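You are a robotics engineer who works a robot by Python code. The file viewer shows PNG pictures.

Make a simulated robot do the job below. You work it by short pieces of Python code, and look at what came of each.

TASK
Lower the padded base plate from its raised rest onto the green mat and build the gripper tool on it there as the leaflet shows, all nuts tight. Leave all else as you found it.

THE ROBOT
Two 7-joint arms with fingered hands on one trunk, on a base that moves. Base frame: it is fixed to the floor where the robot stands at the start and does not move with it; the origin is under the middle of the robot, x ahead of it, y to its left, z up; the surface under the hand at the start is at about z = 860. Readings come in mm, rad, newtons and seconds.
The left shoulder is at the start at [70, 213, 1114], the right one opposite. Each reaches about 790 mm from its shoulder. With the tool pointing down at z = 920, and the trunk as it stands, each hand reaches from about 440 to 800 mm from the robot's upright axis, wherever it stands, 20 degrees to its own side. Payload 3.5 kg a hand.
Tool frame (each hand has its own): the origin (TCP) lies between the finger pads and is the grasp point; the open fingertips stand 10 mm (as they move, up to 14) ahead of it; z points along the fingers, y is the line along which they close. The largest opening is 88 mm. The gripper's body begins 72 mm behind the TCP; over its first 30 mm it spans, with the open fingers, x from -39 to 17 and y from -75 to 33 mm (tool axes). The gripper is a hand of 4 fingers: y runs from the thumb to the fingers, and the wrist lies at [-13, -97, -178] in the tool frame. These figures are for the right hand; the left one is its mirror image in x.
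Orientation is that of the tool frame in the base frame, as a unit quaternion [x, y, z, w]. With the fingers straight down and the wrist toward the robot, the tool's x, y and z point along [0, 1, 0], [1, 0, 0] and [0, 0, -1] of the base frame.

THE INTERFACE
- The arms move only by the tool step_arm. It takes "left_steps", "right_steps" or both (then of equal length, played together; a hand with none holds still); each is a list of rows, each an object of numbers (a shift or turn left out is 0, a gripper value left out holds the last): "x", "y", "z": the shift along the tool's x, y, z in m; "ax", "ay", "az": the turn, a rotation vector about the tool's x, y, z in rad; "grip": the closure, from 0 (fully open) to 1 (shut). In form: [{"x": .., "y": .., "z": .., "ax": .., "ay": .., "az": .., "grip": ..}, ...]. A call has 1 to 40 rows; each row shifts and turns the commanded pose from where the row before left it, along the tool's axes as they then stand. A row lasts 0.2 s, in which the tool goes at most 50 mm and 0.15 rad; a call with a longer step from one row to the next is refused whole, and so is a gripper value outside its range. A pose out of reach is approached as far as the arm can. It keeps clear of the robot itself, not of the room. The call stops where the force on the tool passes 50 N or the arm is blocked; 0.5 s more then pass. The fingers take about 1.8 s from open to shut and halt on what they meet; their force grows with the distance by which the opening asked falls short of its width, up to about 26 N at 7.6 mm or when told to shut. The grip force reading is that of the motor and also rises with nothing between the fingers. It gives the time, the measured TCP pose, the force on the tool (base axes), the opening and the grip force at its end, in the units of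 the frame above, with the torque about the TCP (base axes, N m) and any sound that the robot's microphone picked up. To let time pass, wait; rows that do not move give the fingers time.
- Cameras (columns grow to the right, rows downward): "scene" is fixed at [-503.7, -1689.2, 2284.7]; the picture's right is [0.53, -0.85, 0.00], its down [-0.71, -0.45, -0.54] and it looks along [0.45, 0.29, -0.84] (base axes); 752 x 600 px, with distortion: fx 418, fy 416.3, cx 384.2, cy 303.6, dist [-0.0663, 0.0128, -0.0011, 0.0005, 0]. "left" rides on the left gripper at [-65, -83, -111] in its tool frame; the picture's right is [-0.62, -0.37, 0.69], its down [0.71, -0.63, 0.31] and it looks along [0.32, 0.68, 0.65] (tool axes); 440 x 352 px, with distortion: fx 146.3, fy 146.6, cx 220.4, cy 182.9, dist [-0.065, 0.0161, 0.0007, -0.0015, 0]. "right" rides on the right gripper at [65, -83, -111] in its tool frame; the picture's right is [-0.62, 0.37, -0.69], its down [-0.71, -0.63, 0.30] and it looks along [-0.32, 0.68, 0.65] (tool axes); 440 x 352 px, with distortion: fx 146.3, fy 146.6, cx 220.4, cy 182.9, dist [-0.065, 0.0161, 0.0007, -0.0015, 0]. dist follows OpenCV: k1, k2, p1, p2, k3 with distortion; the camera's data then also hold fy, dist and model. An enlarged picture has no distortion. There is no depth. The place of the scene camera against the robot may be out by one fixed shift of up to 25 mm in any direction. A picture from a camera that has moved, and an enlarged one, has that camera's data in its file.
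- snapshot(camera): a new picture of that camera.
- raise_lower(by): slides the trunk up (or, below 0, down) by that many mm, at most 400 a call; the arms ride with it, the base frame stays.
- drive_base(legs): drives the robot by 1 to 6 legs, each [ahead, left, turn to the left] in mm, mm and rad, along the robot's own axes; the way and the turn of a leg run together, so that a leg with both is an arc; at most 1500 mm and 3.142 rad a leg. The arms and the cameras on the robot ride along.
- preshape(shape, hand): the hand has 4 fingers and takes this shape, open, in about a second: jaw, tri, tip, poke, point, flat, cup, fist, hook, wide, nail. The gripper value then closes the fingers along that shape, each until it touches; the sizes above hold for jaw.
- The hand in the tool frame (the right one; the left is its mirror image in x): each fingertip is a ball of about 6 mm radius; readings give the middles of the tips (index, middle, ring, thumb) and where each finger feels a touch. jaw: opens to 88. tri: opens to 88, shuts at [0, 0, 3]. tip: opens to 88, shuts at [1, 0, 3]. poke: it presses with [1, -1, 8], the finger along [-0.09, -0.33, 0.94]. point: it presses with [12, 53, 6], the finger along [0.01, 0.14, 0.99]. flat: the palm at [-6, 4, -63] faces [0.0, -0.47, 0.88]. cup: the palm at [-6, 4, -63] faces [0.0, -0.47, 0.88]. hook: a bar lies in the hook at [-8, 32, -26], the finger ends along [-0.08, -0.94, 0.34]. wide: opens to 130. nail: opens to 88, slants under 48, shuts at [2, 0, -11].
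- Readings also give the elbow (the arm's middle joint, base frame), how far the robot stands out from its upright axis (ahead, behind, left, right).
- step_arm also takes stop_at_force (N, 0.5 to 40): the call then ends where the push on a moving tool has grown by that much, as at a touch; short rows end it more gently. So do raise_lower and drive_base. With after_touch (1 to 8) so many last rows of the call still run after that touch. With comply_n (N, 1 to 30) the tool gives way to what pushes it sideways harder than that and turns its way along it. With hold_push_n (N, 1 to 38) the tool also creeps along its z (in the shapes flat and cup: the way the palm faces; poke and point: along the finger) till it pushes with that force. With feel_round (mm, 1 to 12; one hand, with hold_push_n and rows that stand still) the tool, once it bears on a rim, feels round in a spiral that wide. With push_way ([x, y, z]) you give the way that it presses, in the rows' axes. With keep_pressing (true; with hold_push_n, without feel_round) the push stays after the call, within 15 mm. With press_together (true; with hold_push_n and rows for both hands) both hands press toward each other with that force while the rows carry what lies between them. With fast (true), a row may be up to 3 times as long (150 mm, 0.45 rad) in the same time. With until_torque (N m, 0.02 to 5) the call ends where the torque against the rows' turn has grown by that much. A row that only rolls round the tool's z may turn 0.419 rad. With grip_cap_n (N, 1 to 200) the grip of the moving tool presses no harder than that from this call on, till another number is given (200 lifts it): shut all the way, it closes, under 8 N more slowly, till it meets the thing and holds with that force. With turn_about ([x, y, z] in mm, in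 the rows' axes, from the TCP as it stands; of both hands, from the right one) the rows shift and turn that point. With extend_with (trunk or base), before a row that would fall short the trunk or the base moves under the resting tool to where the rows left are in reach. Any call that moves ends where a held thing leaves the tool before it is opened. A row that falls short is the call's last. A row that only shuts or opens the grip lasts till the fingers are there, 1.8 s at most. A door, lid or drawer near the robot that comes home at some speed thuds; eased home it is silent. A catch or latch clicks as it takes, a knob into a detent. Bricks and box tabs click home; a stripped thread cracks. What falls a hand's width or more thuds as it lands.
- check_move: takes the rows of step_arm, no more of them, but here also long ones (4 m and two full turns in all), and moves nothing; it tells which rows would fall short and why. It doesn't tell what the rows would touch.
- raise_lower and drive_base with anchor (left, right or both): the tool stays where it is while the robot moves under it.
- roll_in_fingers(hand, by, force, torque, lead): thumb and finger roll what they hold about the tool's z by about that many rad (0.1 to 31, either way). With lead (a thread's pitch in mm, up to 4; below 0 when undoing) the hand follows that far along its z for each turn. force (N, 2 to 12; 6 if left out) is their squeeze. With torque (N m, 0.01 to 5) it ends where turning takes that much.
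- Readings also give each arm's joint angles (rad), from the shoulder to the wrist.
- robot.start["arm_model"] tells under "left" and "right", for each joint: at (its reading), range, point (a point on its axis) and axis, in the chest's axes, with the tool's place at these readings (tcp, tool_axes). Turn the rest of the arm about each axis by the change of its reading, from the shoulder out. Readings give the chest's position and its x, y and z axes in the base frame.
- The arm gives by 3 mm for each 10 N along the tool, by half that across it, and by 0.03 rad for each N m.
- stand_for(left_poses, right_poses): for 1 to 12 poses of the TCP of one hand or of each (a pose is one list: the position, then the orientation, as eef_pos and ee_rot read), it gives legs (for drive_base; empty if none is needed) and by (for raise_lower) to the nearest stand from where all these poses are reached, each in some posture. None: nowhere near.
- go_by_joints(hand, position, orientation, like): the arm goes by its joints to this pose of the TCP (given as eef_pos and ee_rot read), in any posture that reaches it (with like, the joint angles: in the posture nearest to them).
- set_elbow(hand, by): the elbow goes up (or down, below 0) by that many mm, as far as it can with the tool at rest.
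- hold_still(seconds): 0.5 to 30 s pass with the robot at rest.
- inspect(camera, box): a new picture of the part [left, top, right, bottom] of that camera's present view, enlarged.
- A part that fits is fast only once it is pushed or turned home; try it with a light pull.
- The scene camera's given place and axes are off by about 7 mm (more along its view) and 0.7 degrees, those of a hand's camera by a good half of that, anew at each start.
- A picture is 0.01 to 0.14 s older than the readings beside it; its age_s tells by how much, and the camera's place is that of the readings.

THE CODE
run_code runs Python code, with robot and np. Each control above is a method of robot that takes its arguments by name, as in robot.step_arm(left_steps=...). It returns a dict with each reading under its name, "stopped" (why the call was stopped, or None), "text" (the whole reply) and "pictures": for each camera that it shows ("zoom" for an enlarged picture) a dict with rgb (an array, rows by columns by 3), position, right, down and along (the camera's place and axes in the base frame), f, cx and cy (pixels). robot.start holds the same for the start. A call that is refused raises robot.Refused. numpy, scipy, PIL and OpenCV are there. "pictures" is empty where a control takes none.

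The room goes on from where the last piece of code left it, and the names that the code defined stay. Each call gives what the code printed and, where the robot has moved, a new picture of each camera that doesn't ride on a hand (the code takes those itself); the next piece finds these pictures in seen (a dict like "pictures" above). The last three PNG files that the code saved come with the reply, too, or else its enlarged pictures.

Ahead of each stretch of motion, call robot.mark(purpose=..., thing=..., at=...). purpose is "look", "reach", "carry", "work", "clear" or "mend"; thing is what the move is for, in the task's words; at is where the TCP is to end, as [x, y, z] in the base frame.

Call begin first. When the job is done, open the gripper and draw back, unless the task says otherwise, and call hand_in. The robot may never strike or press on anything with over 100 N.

Request:
begin()

```text
The code runs in /workdir/runs/start0.
time: 0.0
left_eef_pos: [523.6, -7.4, 1288.1]
left_ee_rot: [0.707, 0.707, -0.001, -0.001]
left_ft_force: [0.5, 1.2, 0.9]
left_moment: [0.04, -0.04, -0.01]
left_grip_width: 87.4
left_gripper_force: 0.1
left_shape: jaw
left_fingertips: [[-5.5, 48.7, 2.0], [8.7, 50.5, 3.0], [22.6, 50.6, 0.7], [-0.2, -49.5, 1.3]]
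left_joint angles: [2.794, -0.298, 0.536, 0.86, 0.824, -1.164, -0.244]
left_elbow: [186.8, 113.0, 1366.0]
right_eef_pos: [413.3, -382.9, 1280.5]
right_ee_rot: [0.707, 0.707, -0.001, 0.0]
right_ft_force: [0.1, 0.0, 0.1]
right_moment: [0.02, 0.0, 0.0]
right_grip_width: 87.5
right_gripper_force: 0.0
right_shape: jaw
right_fingertips: [[5.2, 49.3, 2.5], [-9.1, 49.3, 3.2], [-22.4, 49.3, -0.3], [-0.7, -49.8, 1.3]]
right_joint angles: [2.964, -0.04, -1.1, 1.349, -1.344, -0.817, 0.349]
right_elbow: [133.7, -231.3, 1403.8]
trunk travel left (down, up): [-677.0, 163.0]
robot x, y, heading: [-1.4, 0.2, -0.0]
stands out: [588.0, 265.0, 278.0, 463.0]
chest position: [3.3, -1.4, 1113.7]
chest axes: [[1.0, 0.0, -0.0023], [0.0, 1.0, 0.0013], [0.0023, -0.0013, 1.0]]
at 0 s; pictures: scene
```

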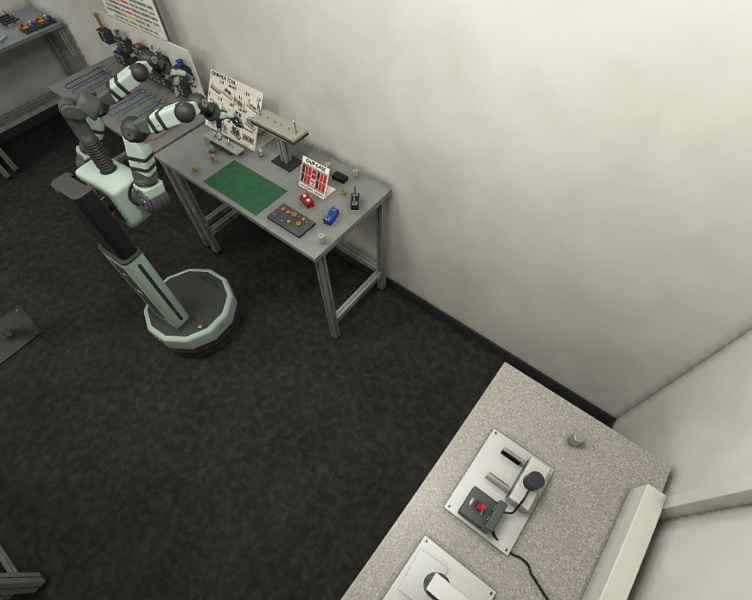

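```python
from PIL import Image
import os
print(os.getcwd())
def save(p,name,scale=1):
    im=Image.fromarray(np.array(p['rgb']).astype('uint8'))
    if scale!=1: im=im.resize((int(im.width*scale),int(im.height*scale)),Image.LANCZOS)
    im.save(name)
r=robot.inspect(camera='scene',box=[150,50,400,270])
print(r['text']); print({k:(v if k!='rgb' else np.array(v).shape) for k,v in r['pictures']['zoom'].items()})
save(r['pictures']['zoom'],'z0.png')
for c in ['left','right']:
    r=robot.snapshot(camera=c)
    p=r['pictures'][c]
    print({k:(v if k!='rgb' else np.array(v).shape) for k,v in p.items()})
    save(p,c+'.png',2)
print(robot.start.keys()); print(robot.start['arm_model'])
```

```text
/workdir/runs/start0
2.59 times; it has an f, cx and cy of its own
{'position': array([ -503.7, -1689.2,  2284.7]), 'right': array([ 0.5331, -0.8461,  0.    ]), 'down': array([-0.7139, -0.4498, -0.5367]), 'along': array([ 0.454 ,  0.2861, -0.8438]), 'f': 1081.6, 'cx': 671.4, 'cy': 686.3, 'age_s': 0.051, 'rgb': (599, 752, 3)}
{'position': array([ 439.9,  -73.2, 1398.1]), 'right': array([-0.3698, -0.6184, -0.6934]), 'down': array([-0.6313,  0.7148, -0.3008]), 'along': array([ 0.6817,  0.3266, -0.6547]), 'f': 146.3, 'cx': 220.4, 'cy': 182.9, 'fy': 146.6, 'dist': array([-0.065 ,  0.0161,  0.0007, -0.0015,  0.    ]), 'model': 'radial', 'age_s': 0.03, 'rgb': (352, 440, 3)}
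{'position': array([ 328.7, -317.1, 1392.2]), 'right': array([ 0.3688, -0.6213,  0.6914]), 'down': array([-0.6309, -0.7136, -0.3047]), 'along': array([ 0.6826, -0.3238, -0.655 ]), 'f': 146.3, 'cx': 220.4, 'cy': 182.9, 'fy': 146.6, 'dist': array([-0.065 ,  0.0161,  0.0007, -0.0015,  0.    ]), 'model': 'radial', 'age_s': 0.029, 'rgb': (352, 440, 3)}
dict_keys(['stopped', 'text', 'time', 'left_eef_pos', 'left_ee_rot', 'left_ft_force', 'left_moment', 'left_grip_width', 'left_gripper_force', 'left_shape', 'left_fingertips', 'left_joint angles', 'left_elbow', 'right_eef_pos', 'right_ee_rot', 'right_ft_force', 'right_moment', 'right_grip_width', 'right_gripper_force', 'right_shape', 'right_fingertips', 'right_joint angles', 'right_elbow', 'trunk travel left (down, up)', 'robot x, y, heading', 'stands out', 'chest position', 'chest axes', 'pictures', 'arm_model'])
{'left': {'at': [2.7934, -0.29828, 0.53547, 0.85975, 0.82345, -1.16379, -0.24347], 'range': [[-1.15192, 2.96706], [-0.40143, 2.56563], [-2.56563, 2.56563], [0.03491, 2.51327], [-1.46608, 1.46608], [-2.00713, 2.00713], [-3.00197, 3.00197]], 'point': [[67.4, 146.9, 0.1], [67.4, 214.4, 0.0], [96.1, 188.5, 79.7], [185.0, 113.9, 253.0], [352.0, -7.6, 338.5], [420.6, 8.4, 354.6], [453.8, 8.3, 310.8]], 'axis': [[0.0, -1.0, 0.0013], [-0.9408, 0.0004, 0.339], [-0.3241, 0.2926, -0.8996], [0.5657, 0.8221, 0.0636], [-0.2493, 0.097, 0.9636], [0.192, -0.9703, 0.1473], [-0.6046, 0.0013, 0.7965]], 'slides': [False, False, False, False, False, False, False], 'tcp': [518.1, -4.5, 177.1], 'tool_axes': [[0.0001, 1.0, -0.0016], [1.0, -0.0001, 0.0035], [0.0035, -0.0016, -1.0]]}, 'right': {'at': [2.96392, -0.04032, -1.09973, 1.34949, -1.34443, -0.81751, 0.34907], 'range': [[-1.15192, 2.96706], [-0.40143, 2.56563], [-2.56563, 2.56563], [0.03491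, 2.51327], [-1.46608, 1.46608], [-2.00713, 2.00713], [-3.00197, 3.00197]], 'point': [[67.4, -143.9, 0.5], [67.4, -211.4, 0.6], [82.8, -207.7, 87.7], [131.9, -224.9, 289.7], [240.4, -408.6, 356.3], [309.8, -390.6, 346.9], [343.1, -390.7, 303.1]], 'axis': [[0.0, -1.0, 0.0013], [0.9847, -0.0002, -0.1744], [0.1743, 0.0415, 0.9838], [0.8742, 0.4533, -0.174], [-0.0706, -0.2359, -0.9692], [0.2719, -0.9394, 0.2089], [0.605, -0.0019, -0.7962]], 'slides': [False, False, False, False, False, False, False], 'tcp': [407.4, -378.4, 169.4], 'tool_axes': [[0.0005, 1.0, -0.0021], [1.0, -0.0004, 0.004], [0.004, -0.0021, -1.0]]}}
at 0 s; pictures: z0.png, left.png, right.png
```

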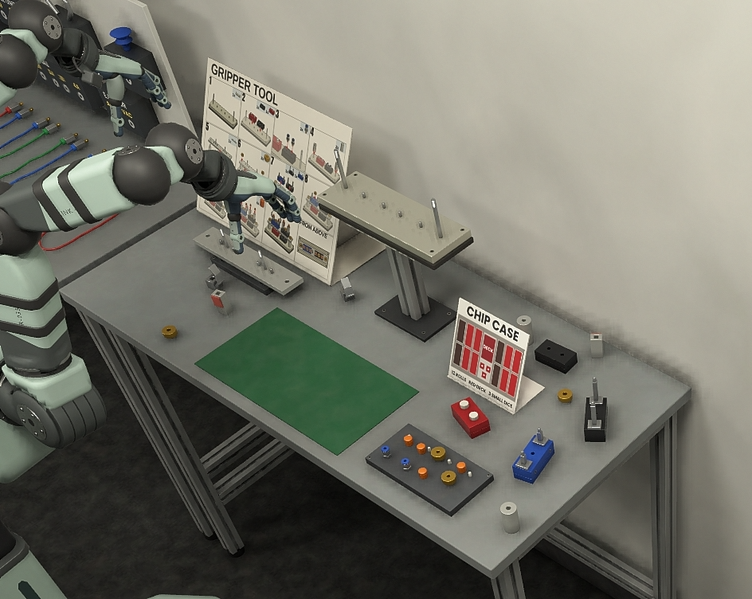

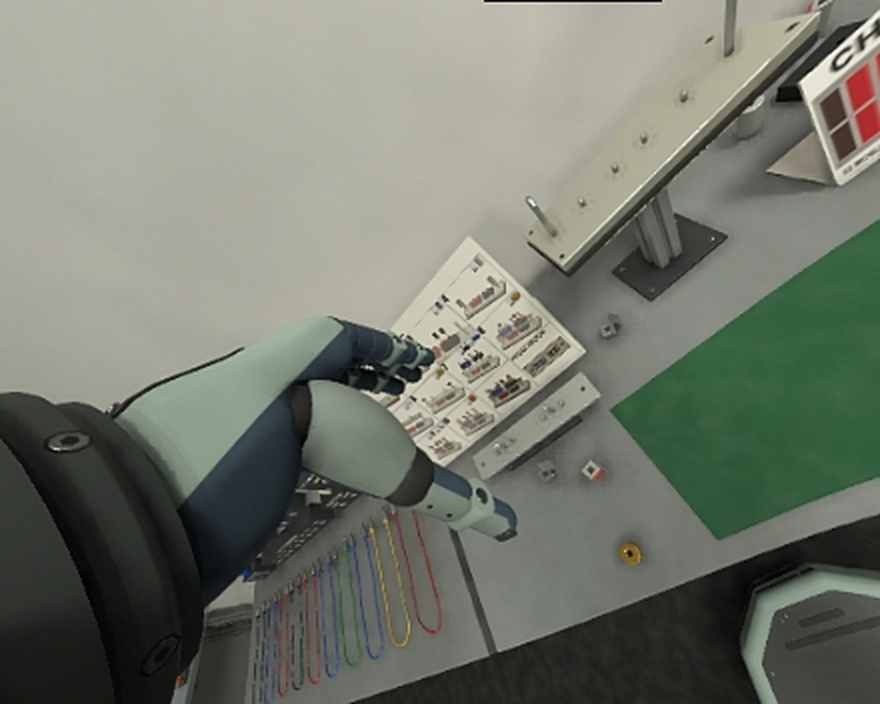

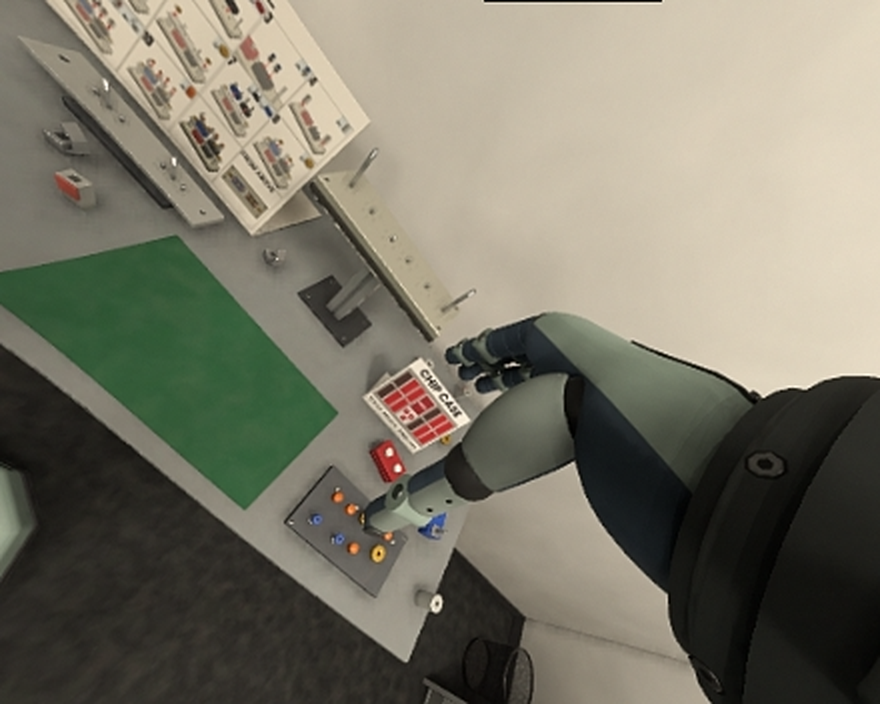

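```python
r=robot.inspect(camera='scene',box=[200,66,280,160]); save(r['pictures']['zoom'],'a.png',1.5); print(r['text'])
r=robot.inspect(camera='left',box=[185,110,300,240]); save(r['pictures']['zoom'],'b.png',2); print(r['text'])
r=robot.inspect(camera='right',box=[20,0,190,125]); save(r['pictures']['zoom'],'c.png',2); print(r['text'])
```

```text
5.96 times; it has an f, cx and cy of its own
2.62 times; it has an f, cx and cy of its own
2.42 times; it has an f, cx and cy of its own
at 0 s; pictures: a.png, b.png, c.png
```

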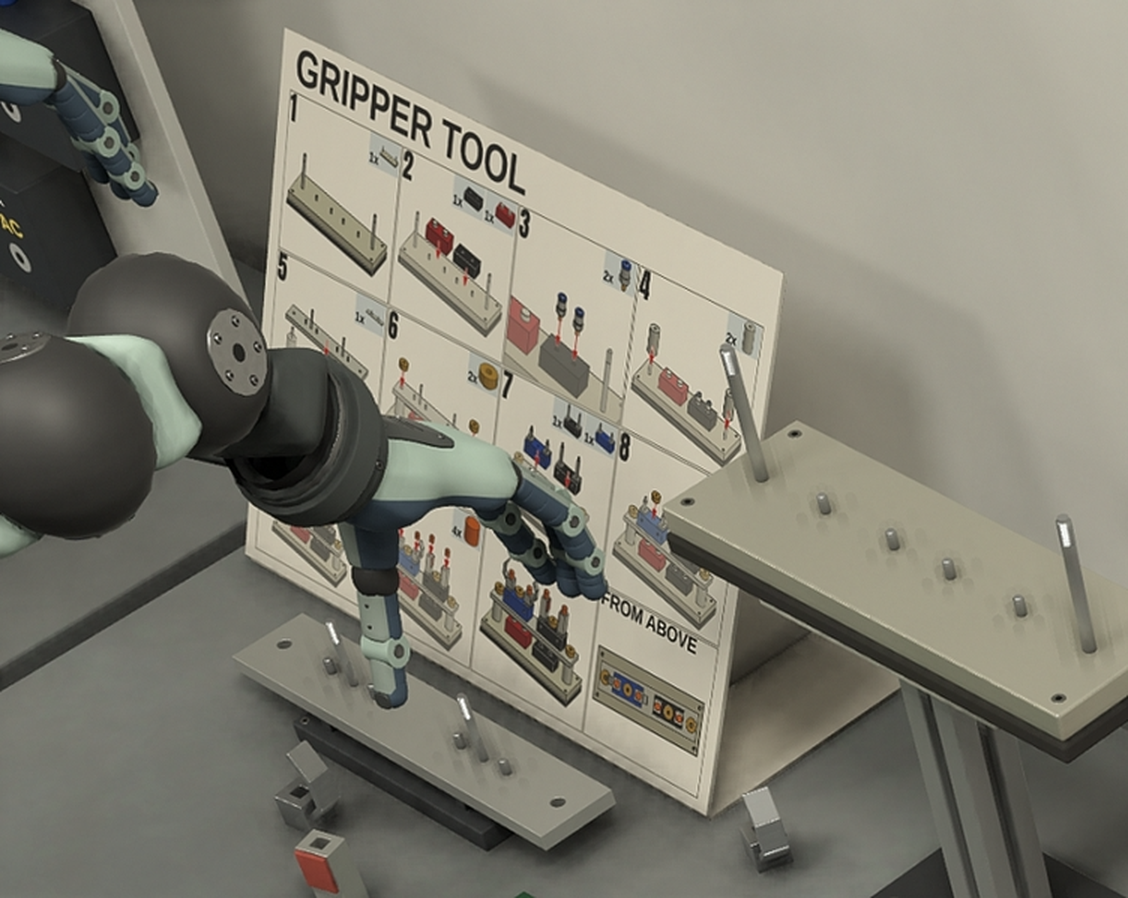

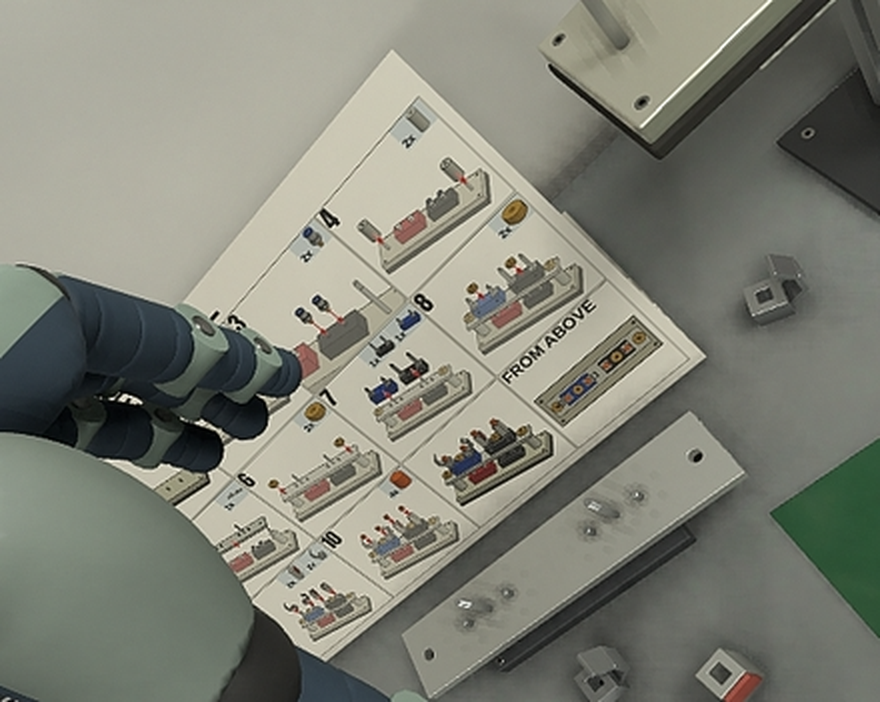

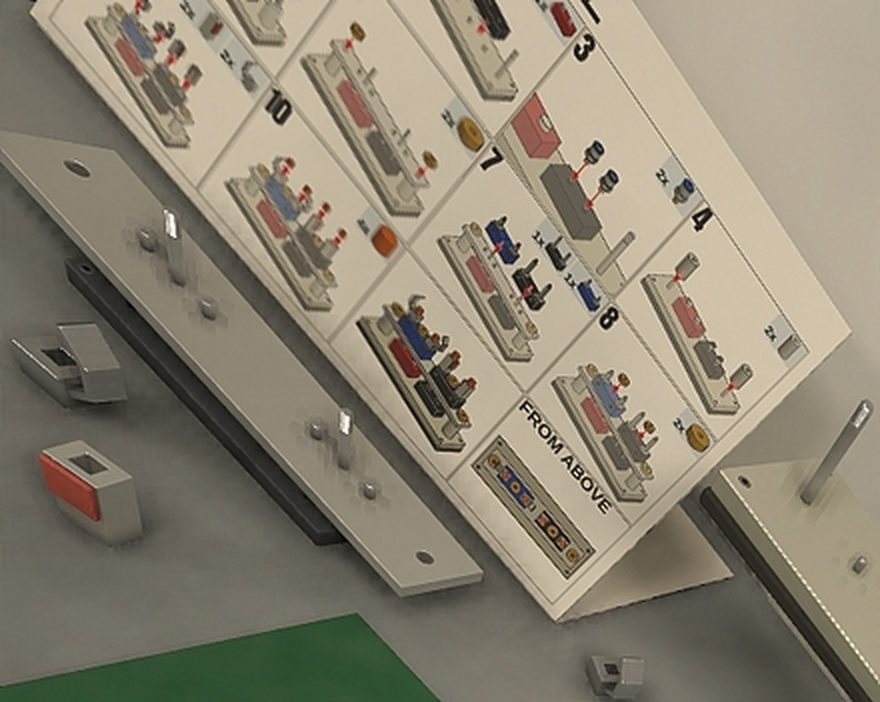

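```python
import cv2
def zoom(cam,box):
    return robot.inspect(camera=cam,box=[int(b) for b in box])['pictures']['zoom']
def zc(cam,cx,cy,k=6):
    W,H=(752,600) if cam=='scene' else (440,352)
    w,h=W/k,H/k
    l=min(max(cx-w/2,0),W-w); t=min(max(cy-h/2,0),H-h)
    return zoom(cam,[l,t,l+w,t+h])
p1=zc('left',255,150); p2=zc('left',255,190); p3=zc('left',222,205)
def rot(p,name,ang,scale=2.4):
    im=Image.fromarray(np.array(p['rgb']).astype('uint8'))
    im=im.resize((int(im.width*scale),int(im.height*scale)),Image.LANCZOS).rotate(ang,expand=True,resample=Image.BICUBIC)
    im.save(name)
rot(p1,'a.png',-40);rot(p2,'b.png',-40);rot(p3,'c.png',-40)
print(p1['f'],np.array(p1['rgb']).shape)
```

```text
845.0 (351, 440, 3)
at 0 s; pictures: a.png, b.png, c.png
```

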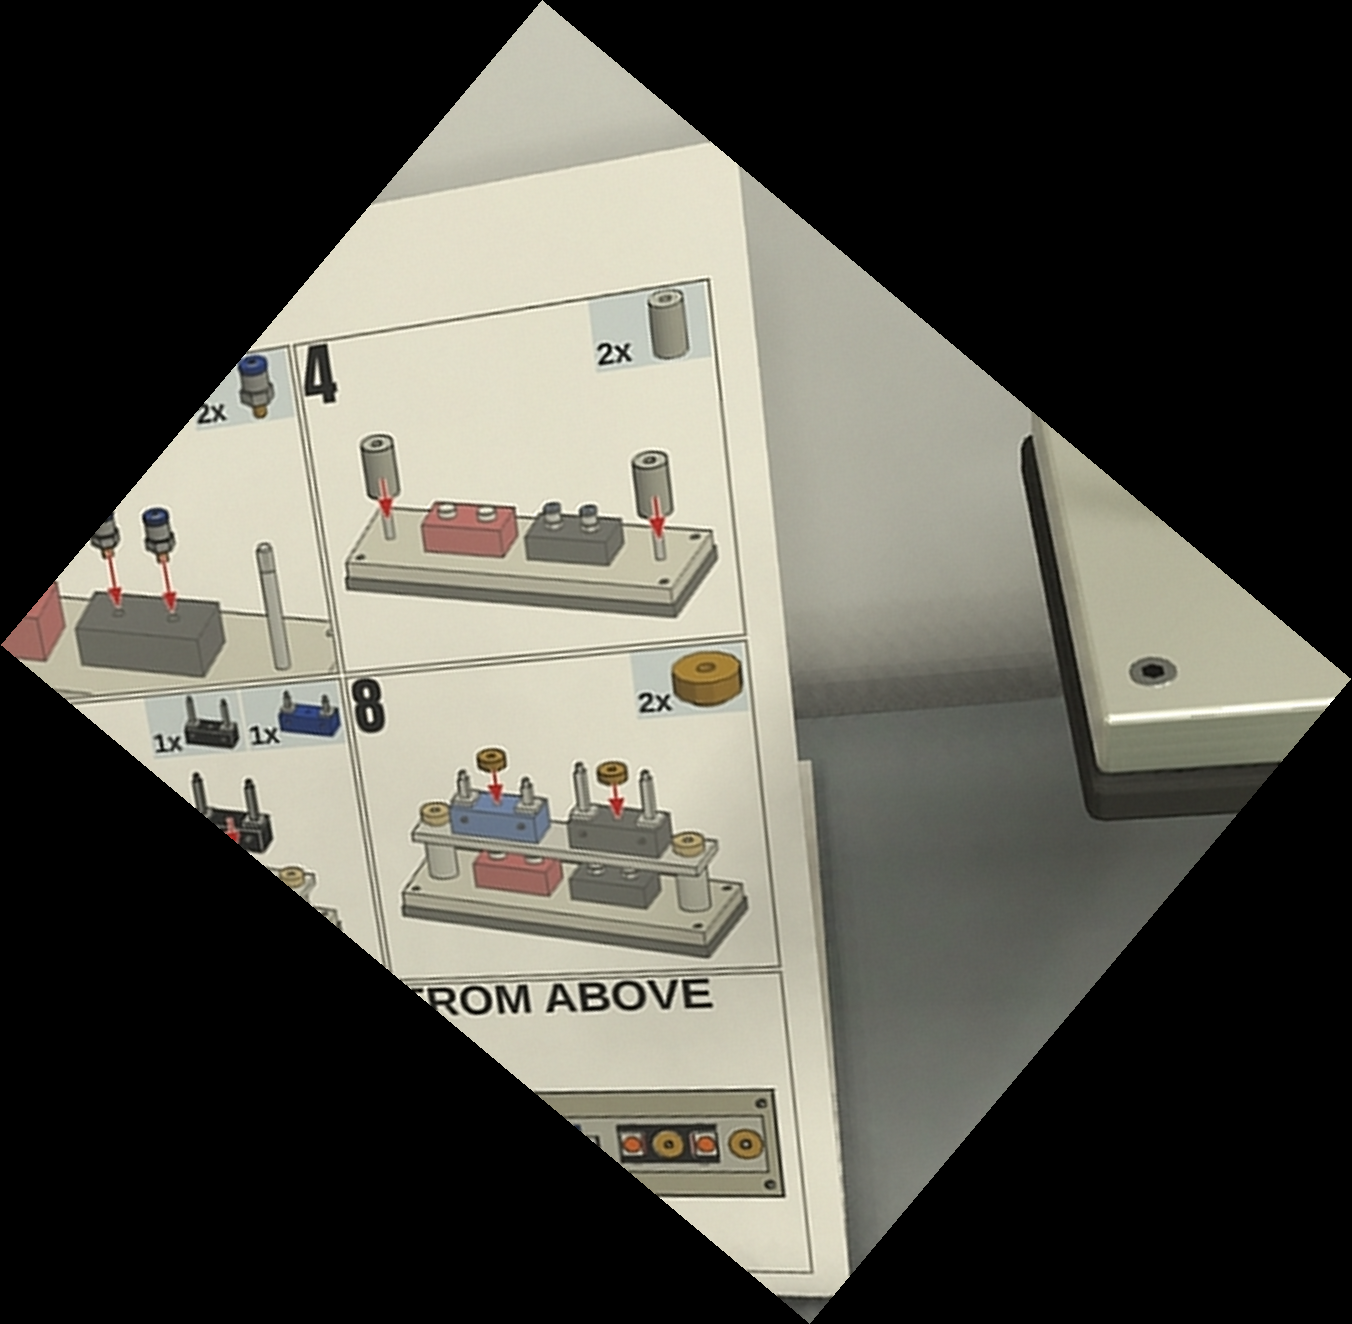

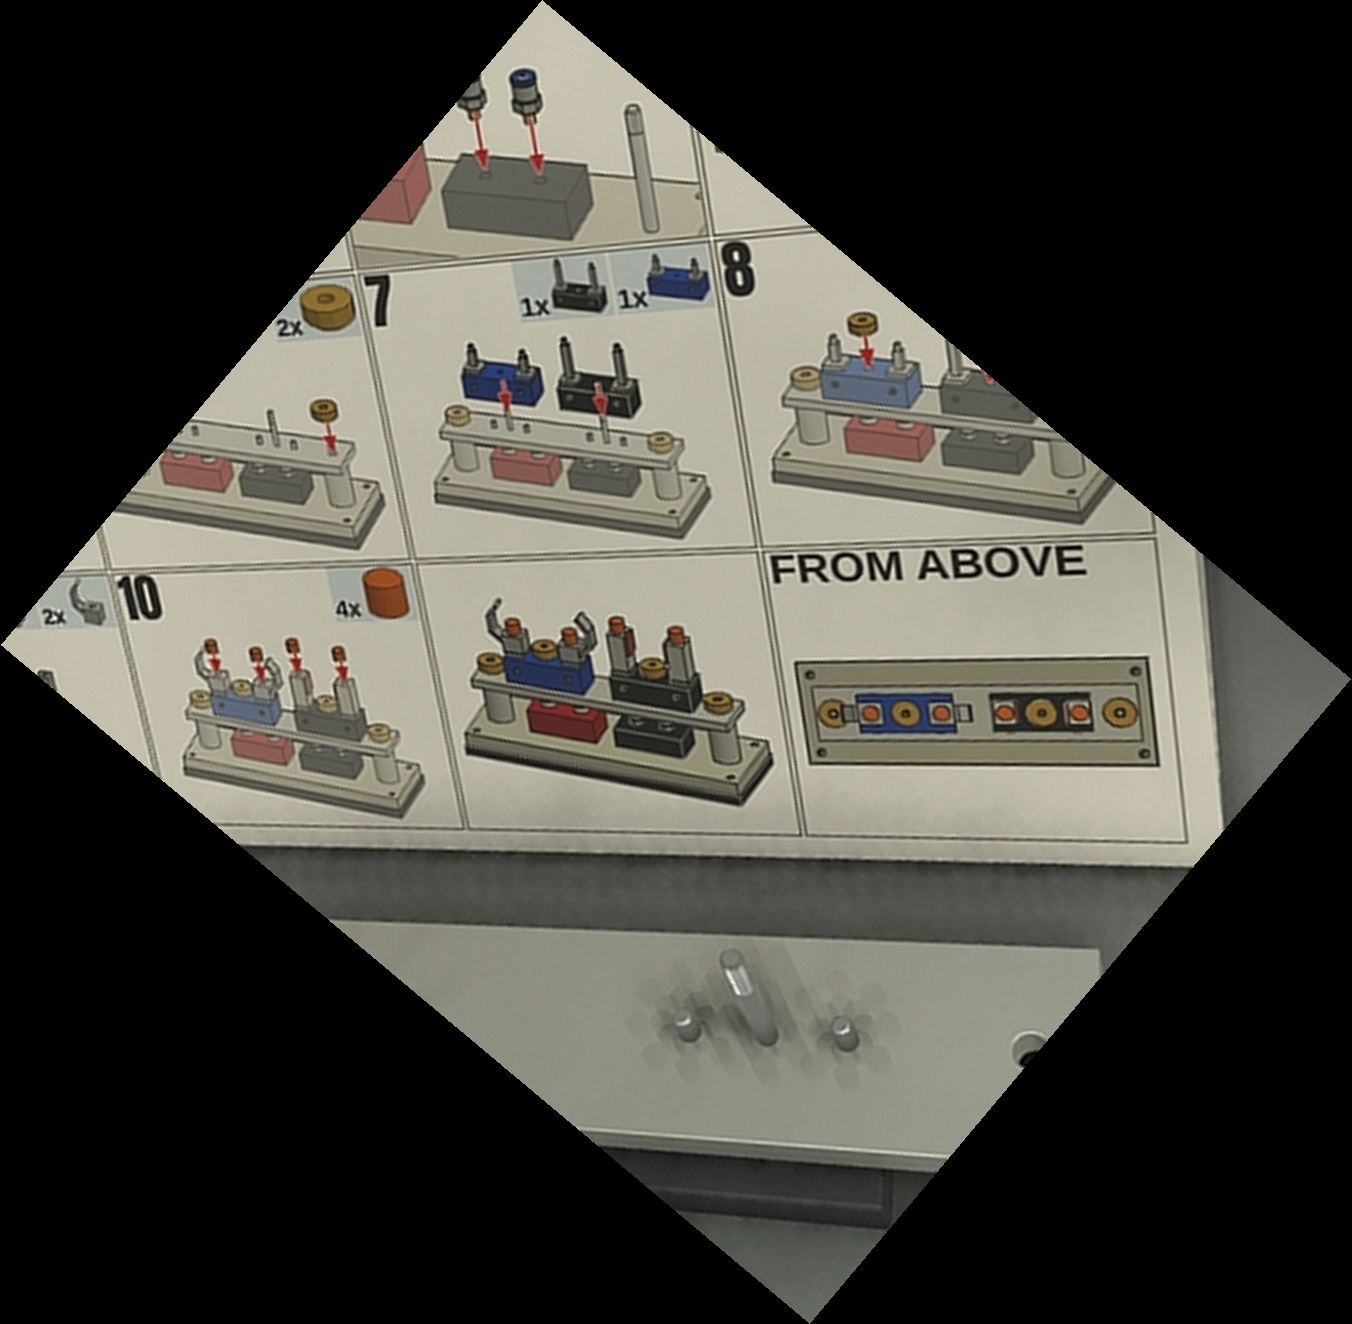

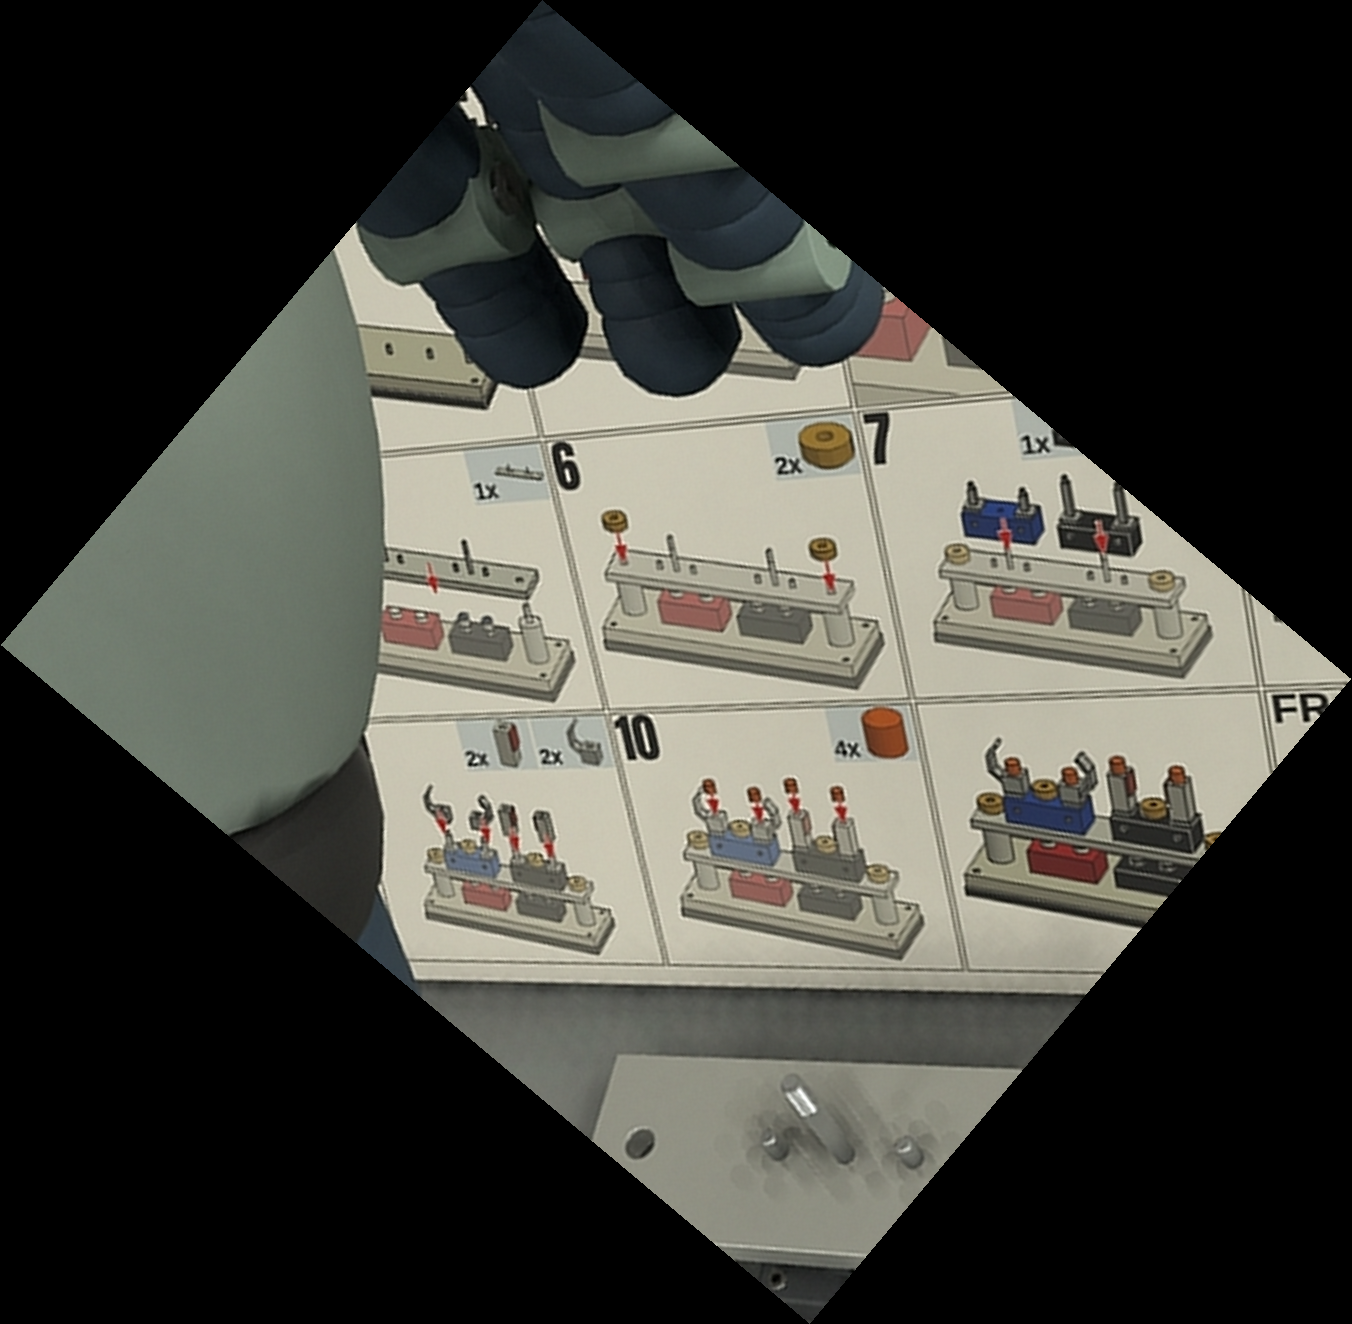

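```python
p1=zc('right',60,28); p2=zc('right',100,72); p3=zc('right',130,40)
rot(p1,'a.png',50);rot(p2,'b.png',50);rot(p3,'c.png',50)
```

```text
at 0 s; pictures: a.png, b.png, c.png
```

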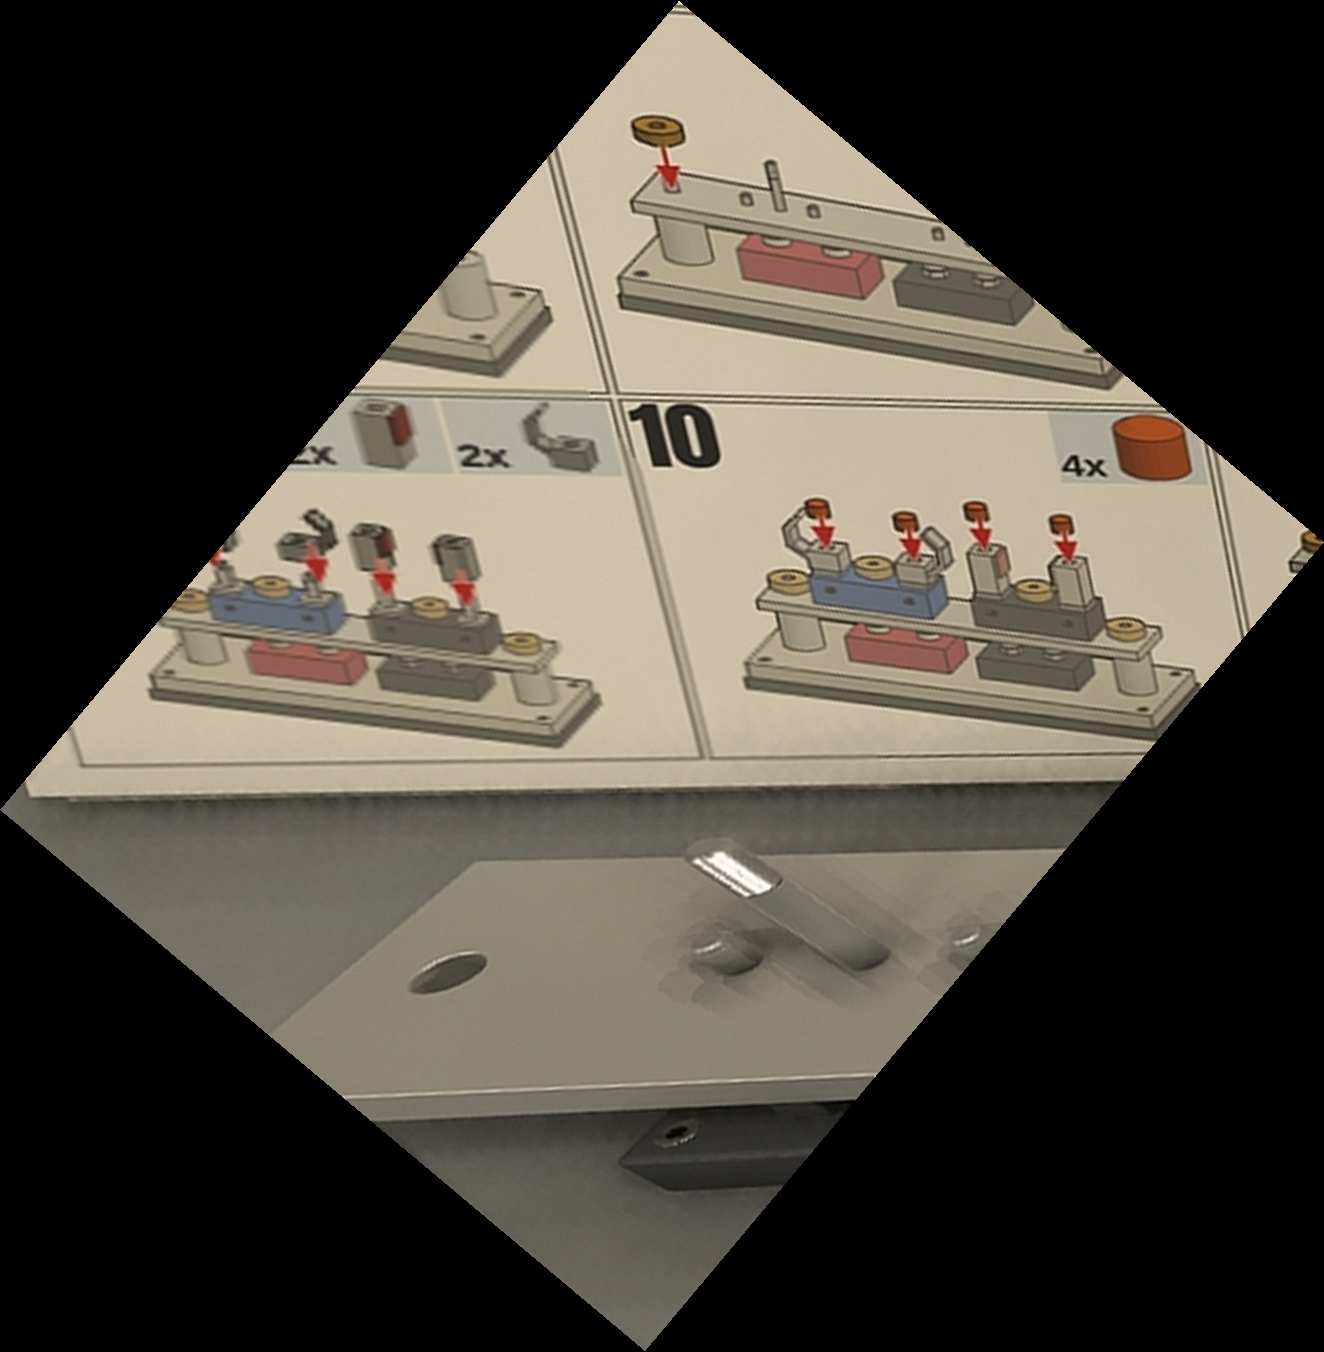

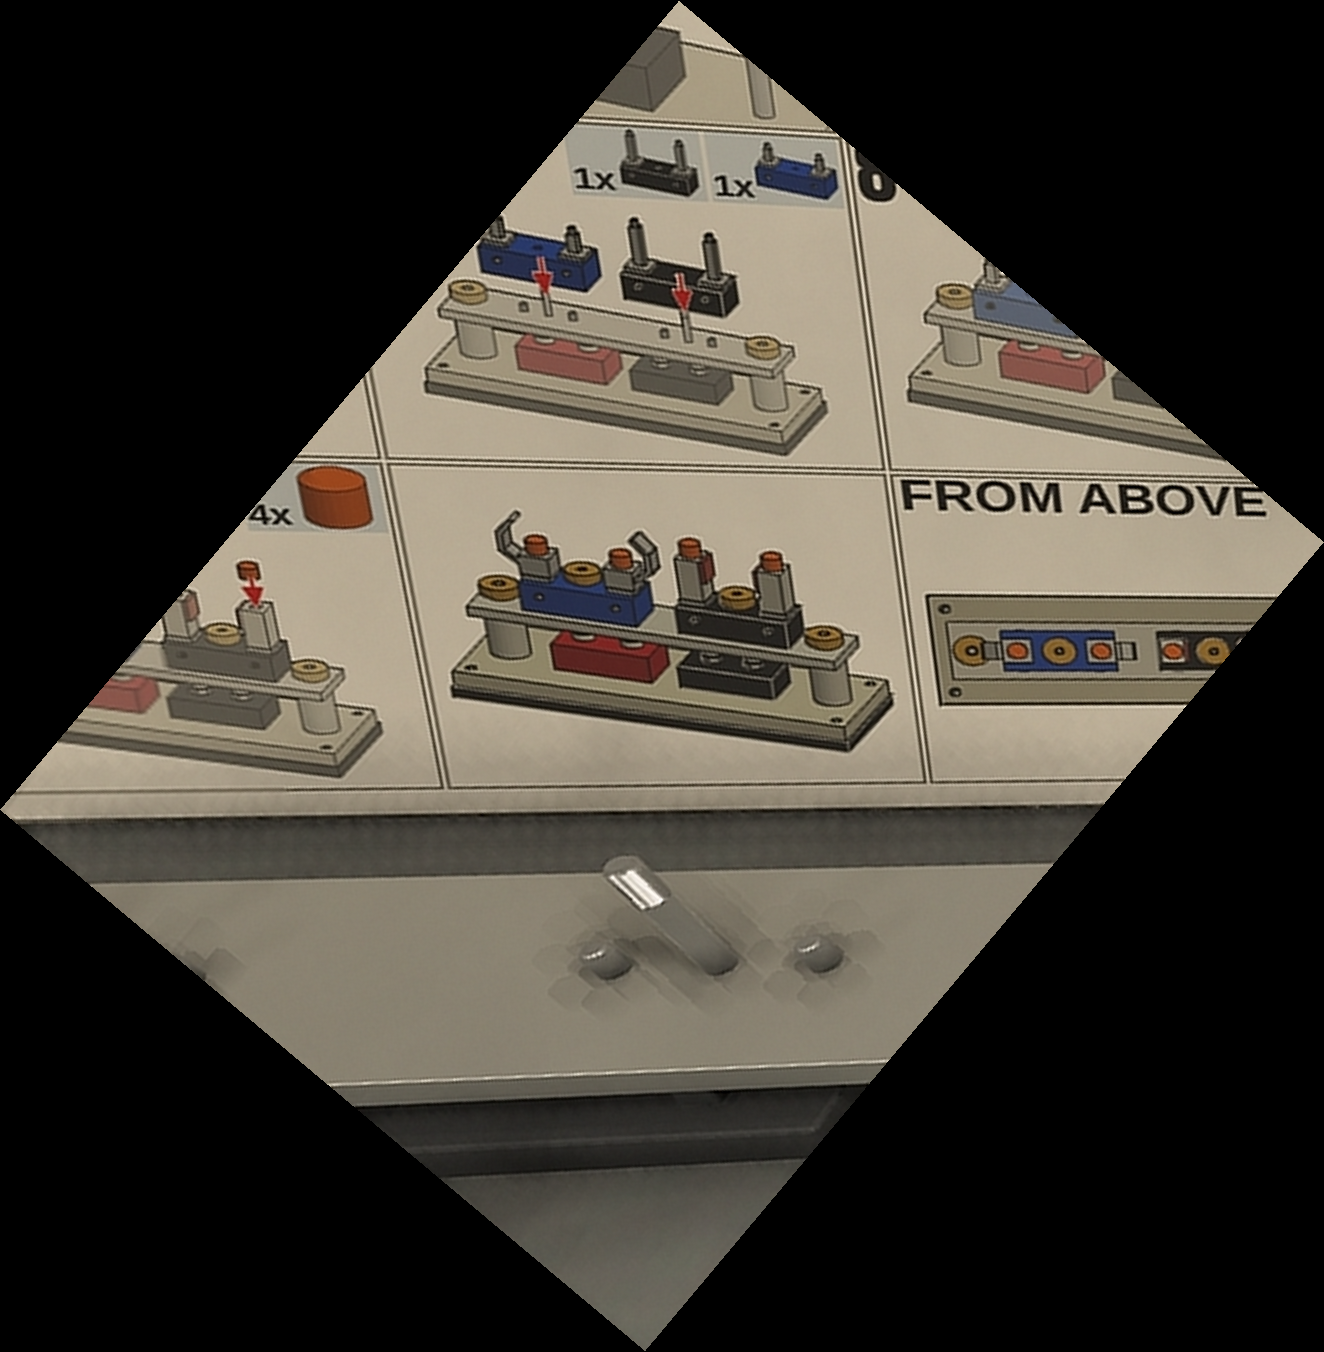

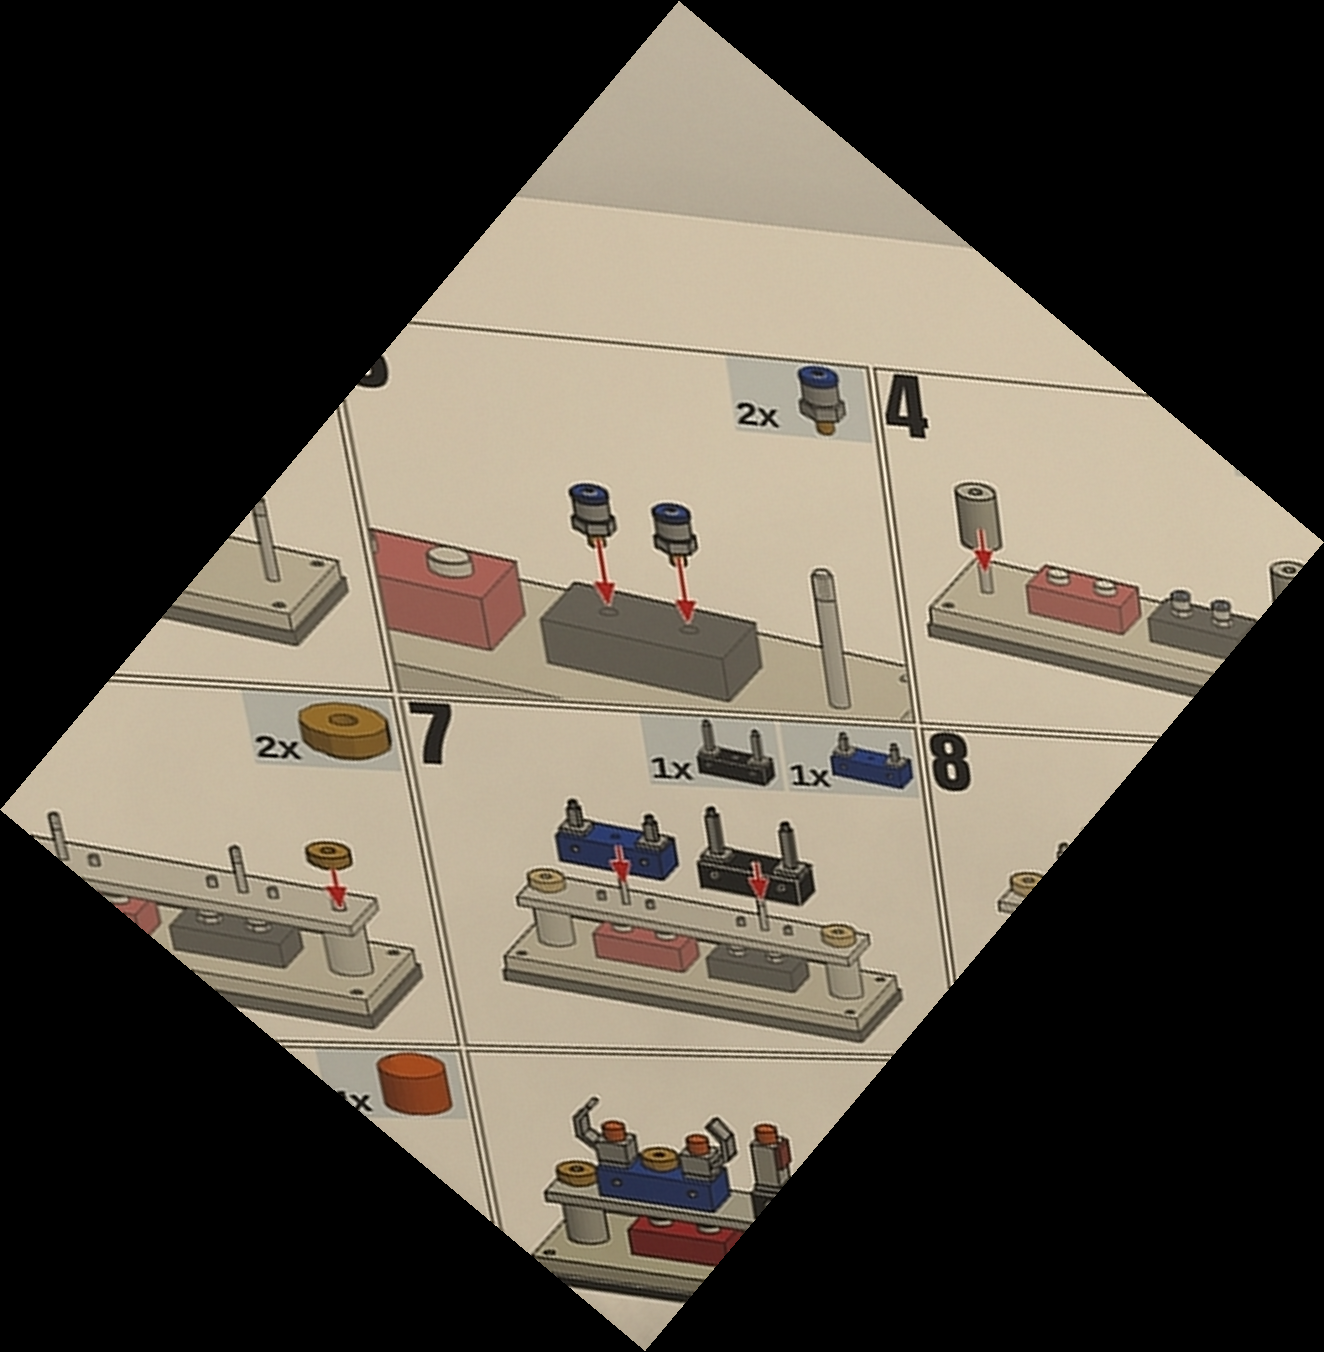

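```python
S1=zc('scene',315,205); S2=zc('scene',230,160); S3=zc('scene',290,150)
save(S1,'a.png',1.7);save(S2,'b.png',1.7);save(S3,'c.png',1.7)
```

```text
at 0 s; pictures: a.png, b.png, c.png
```

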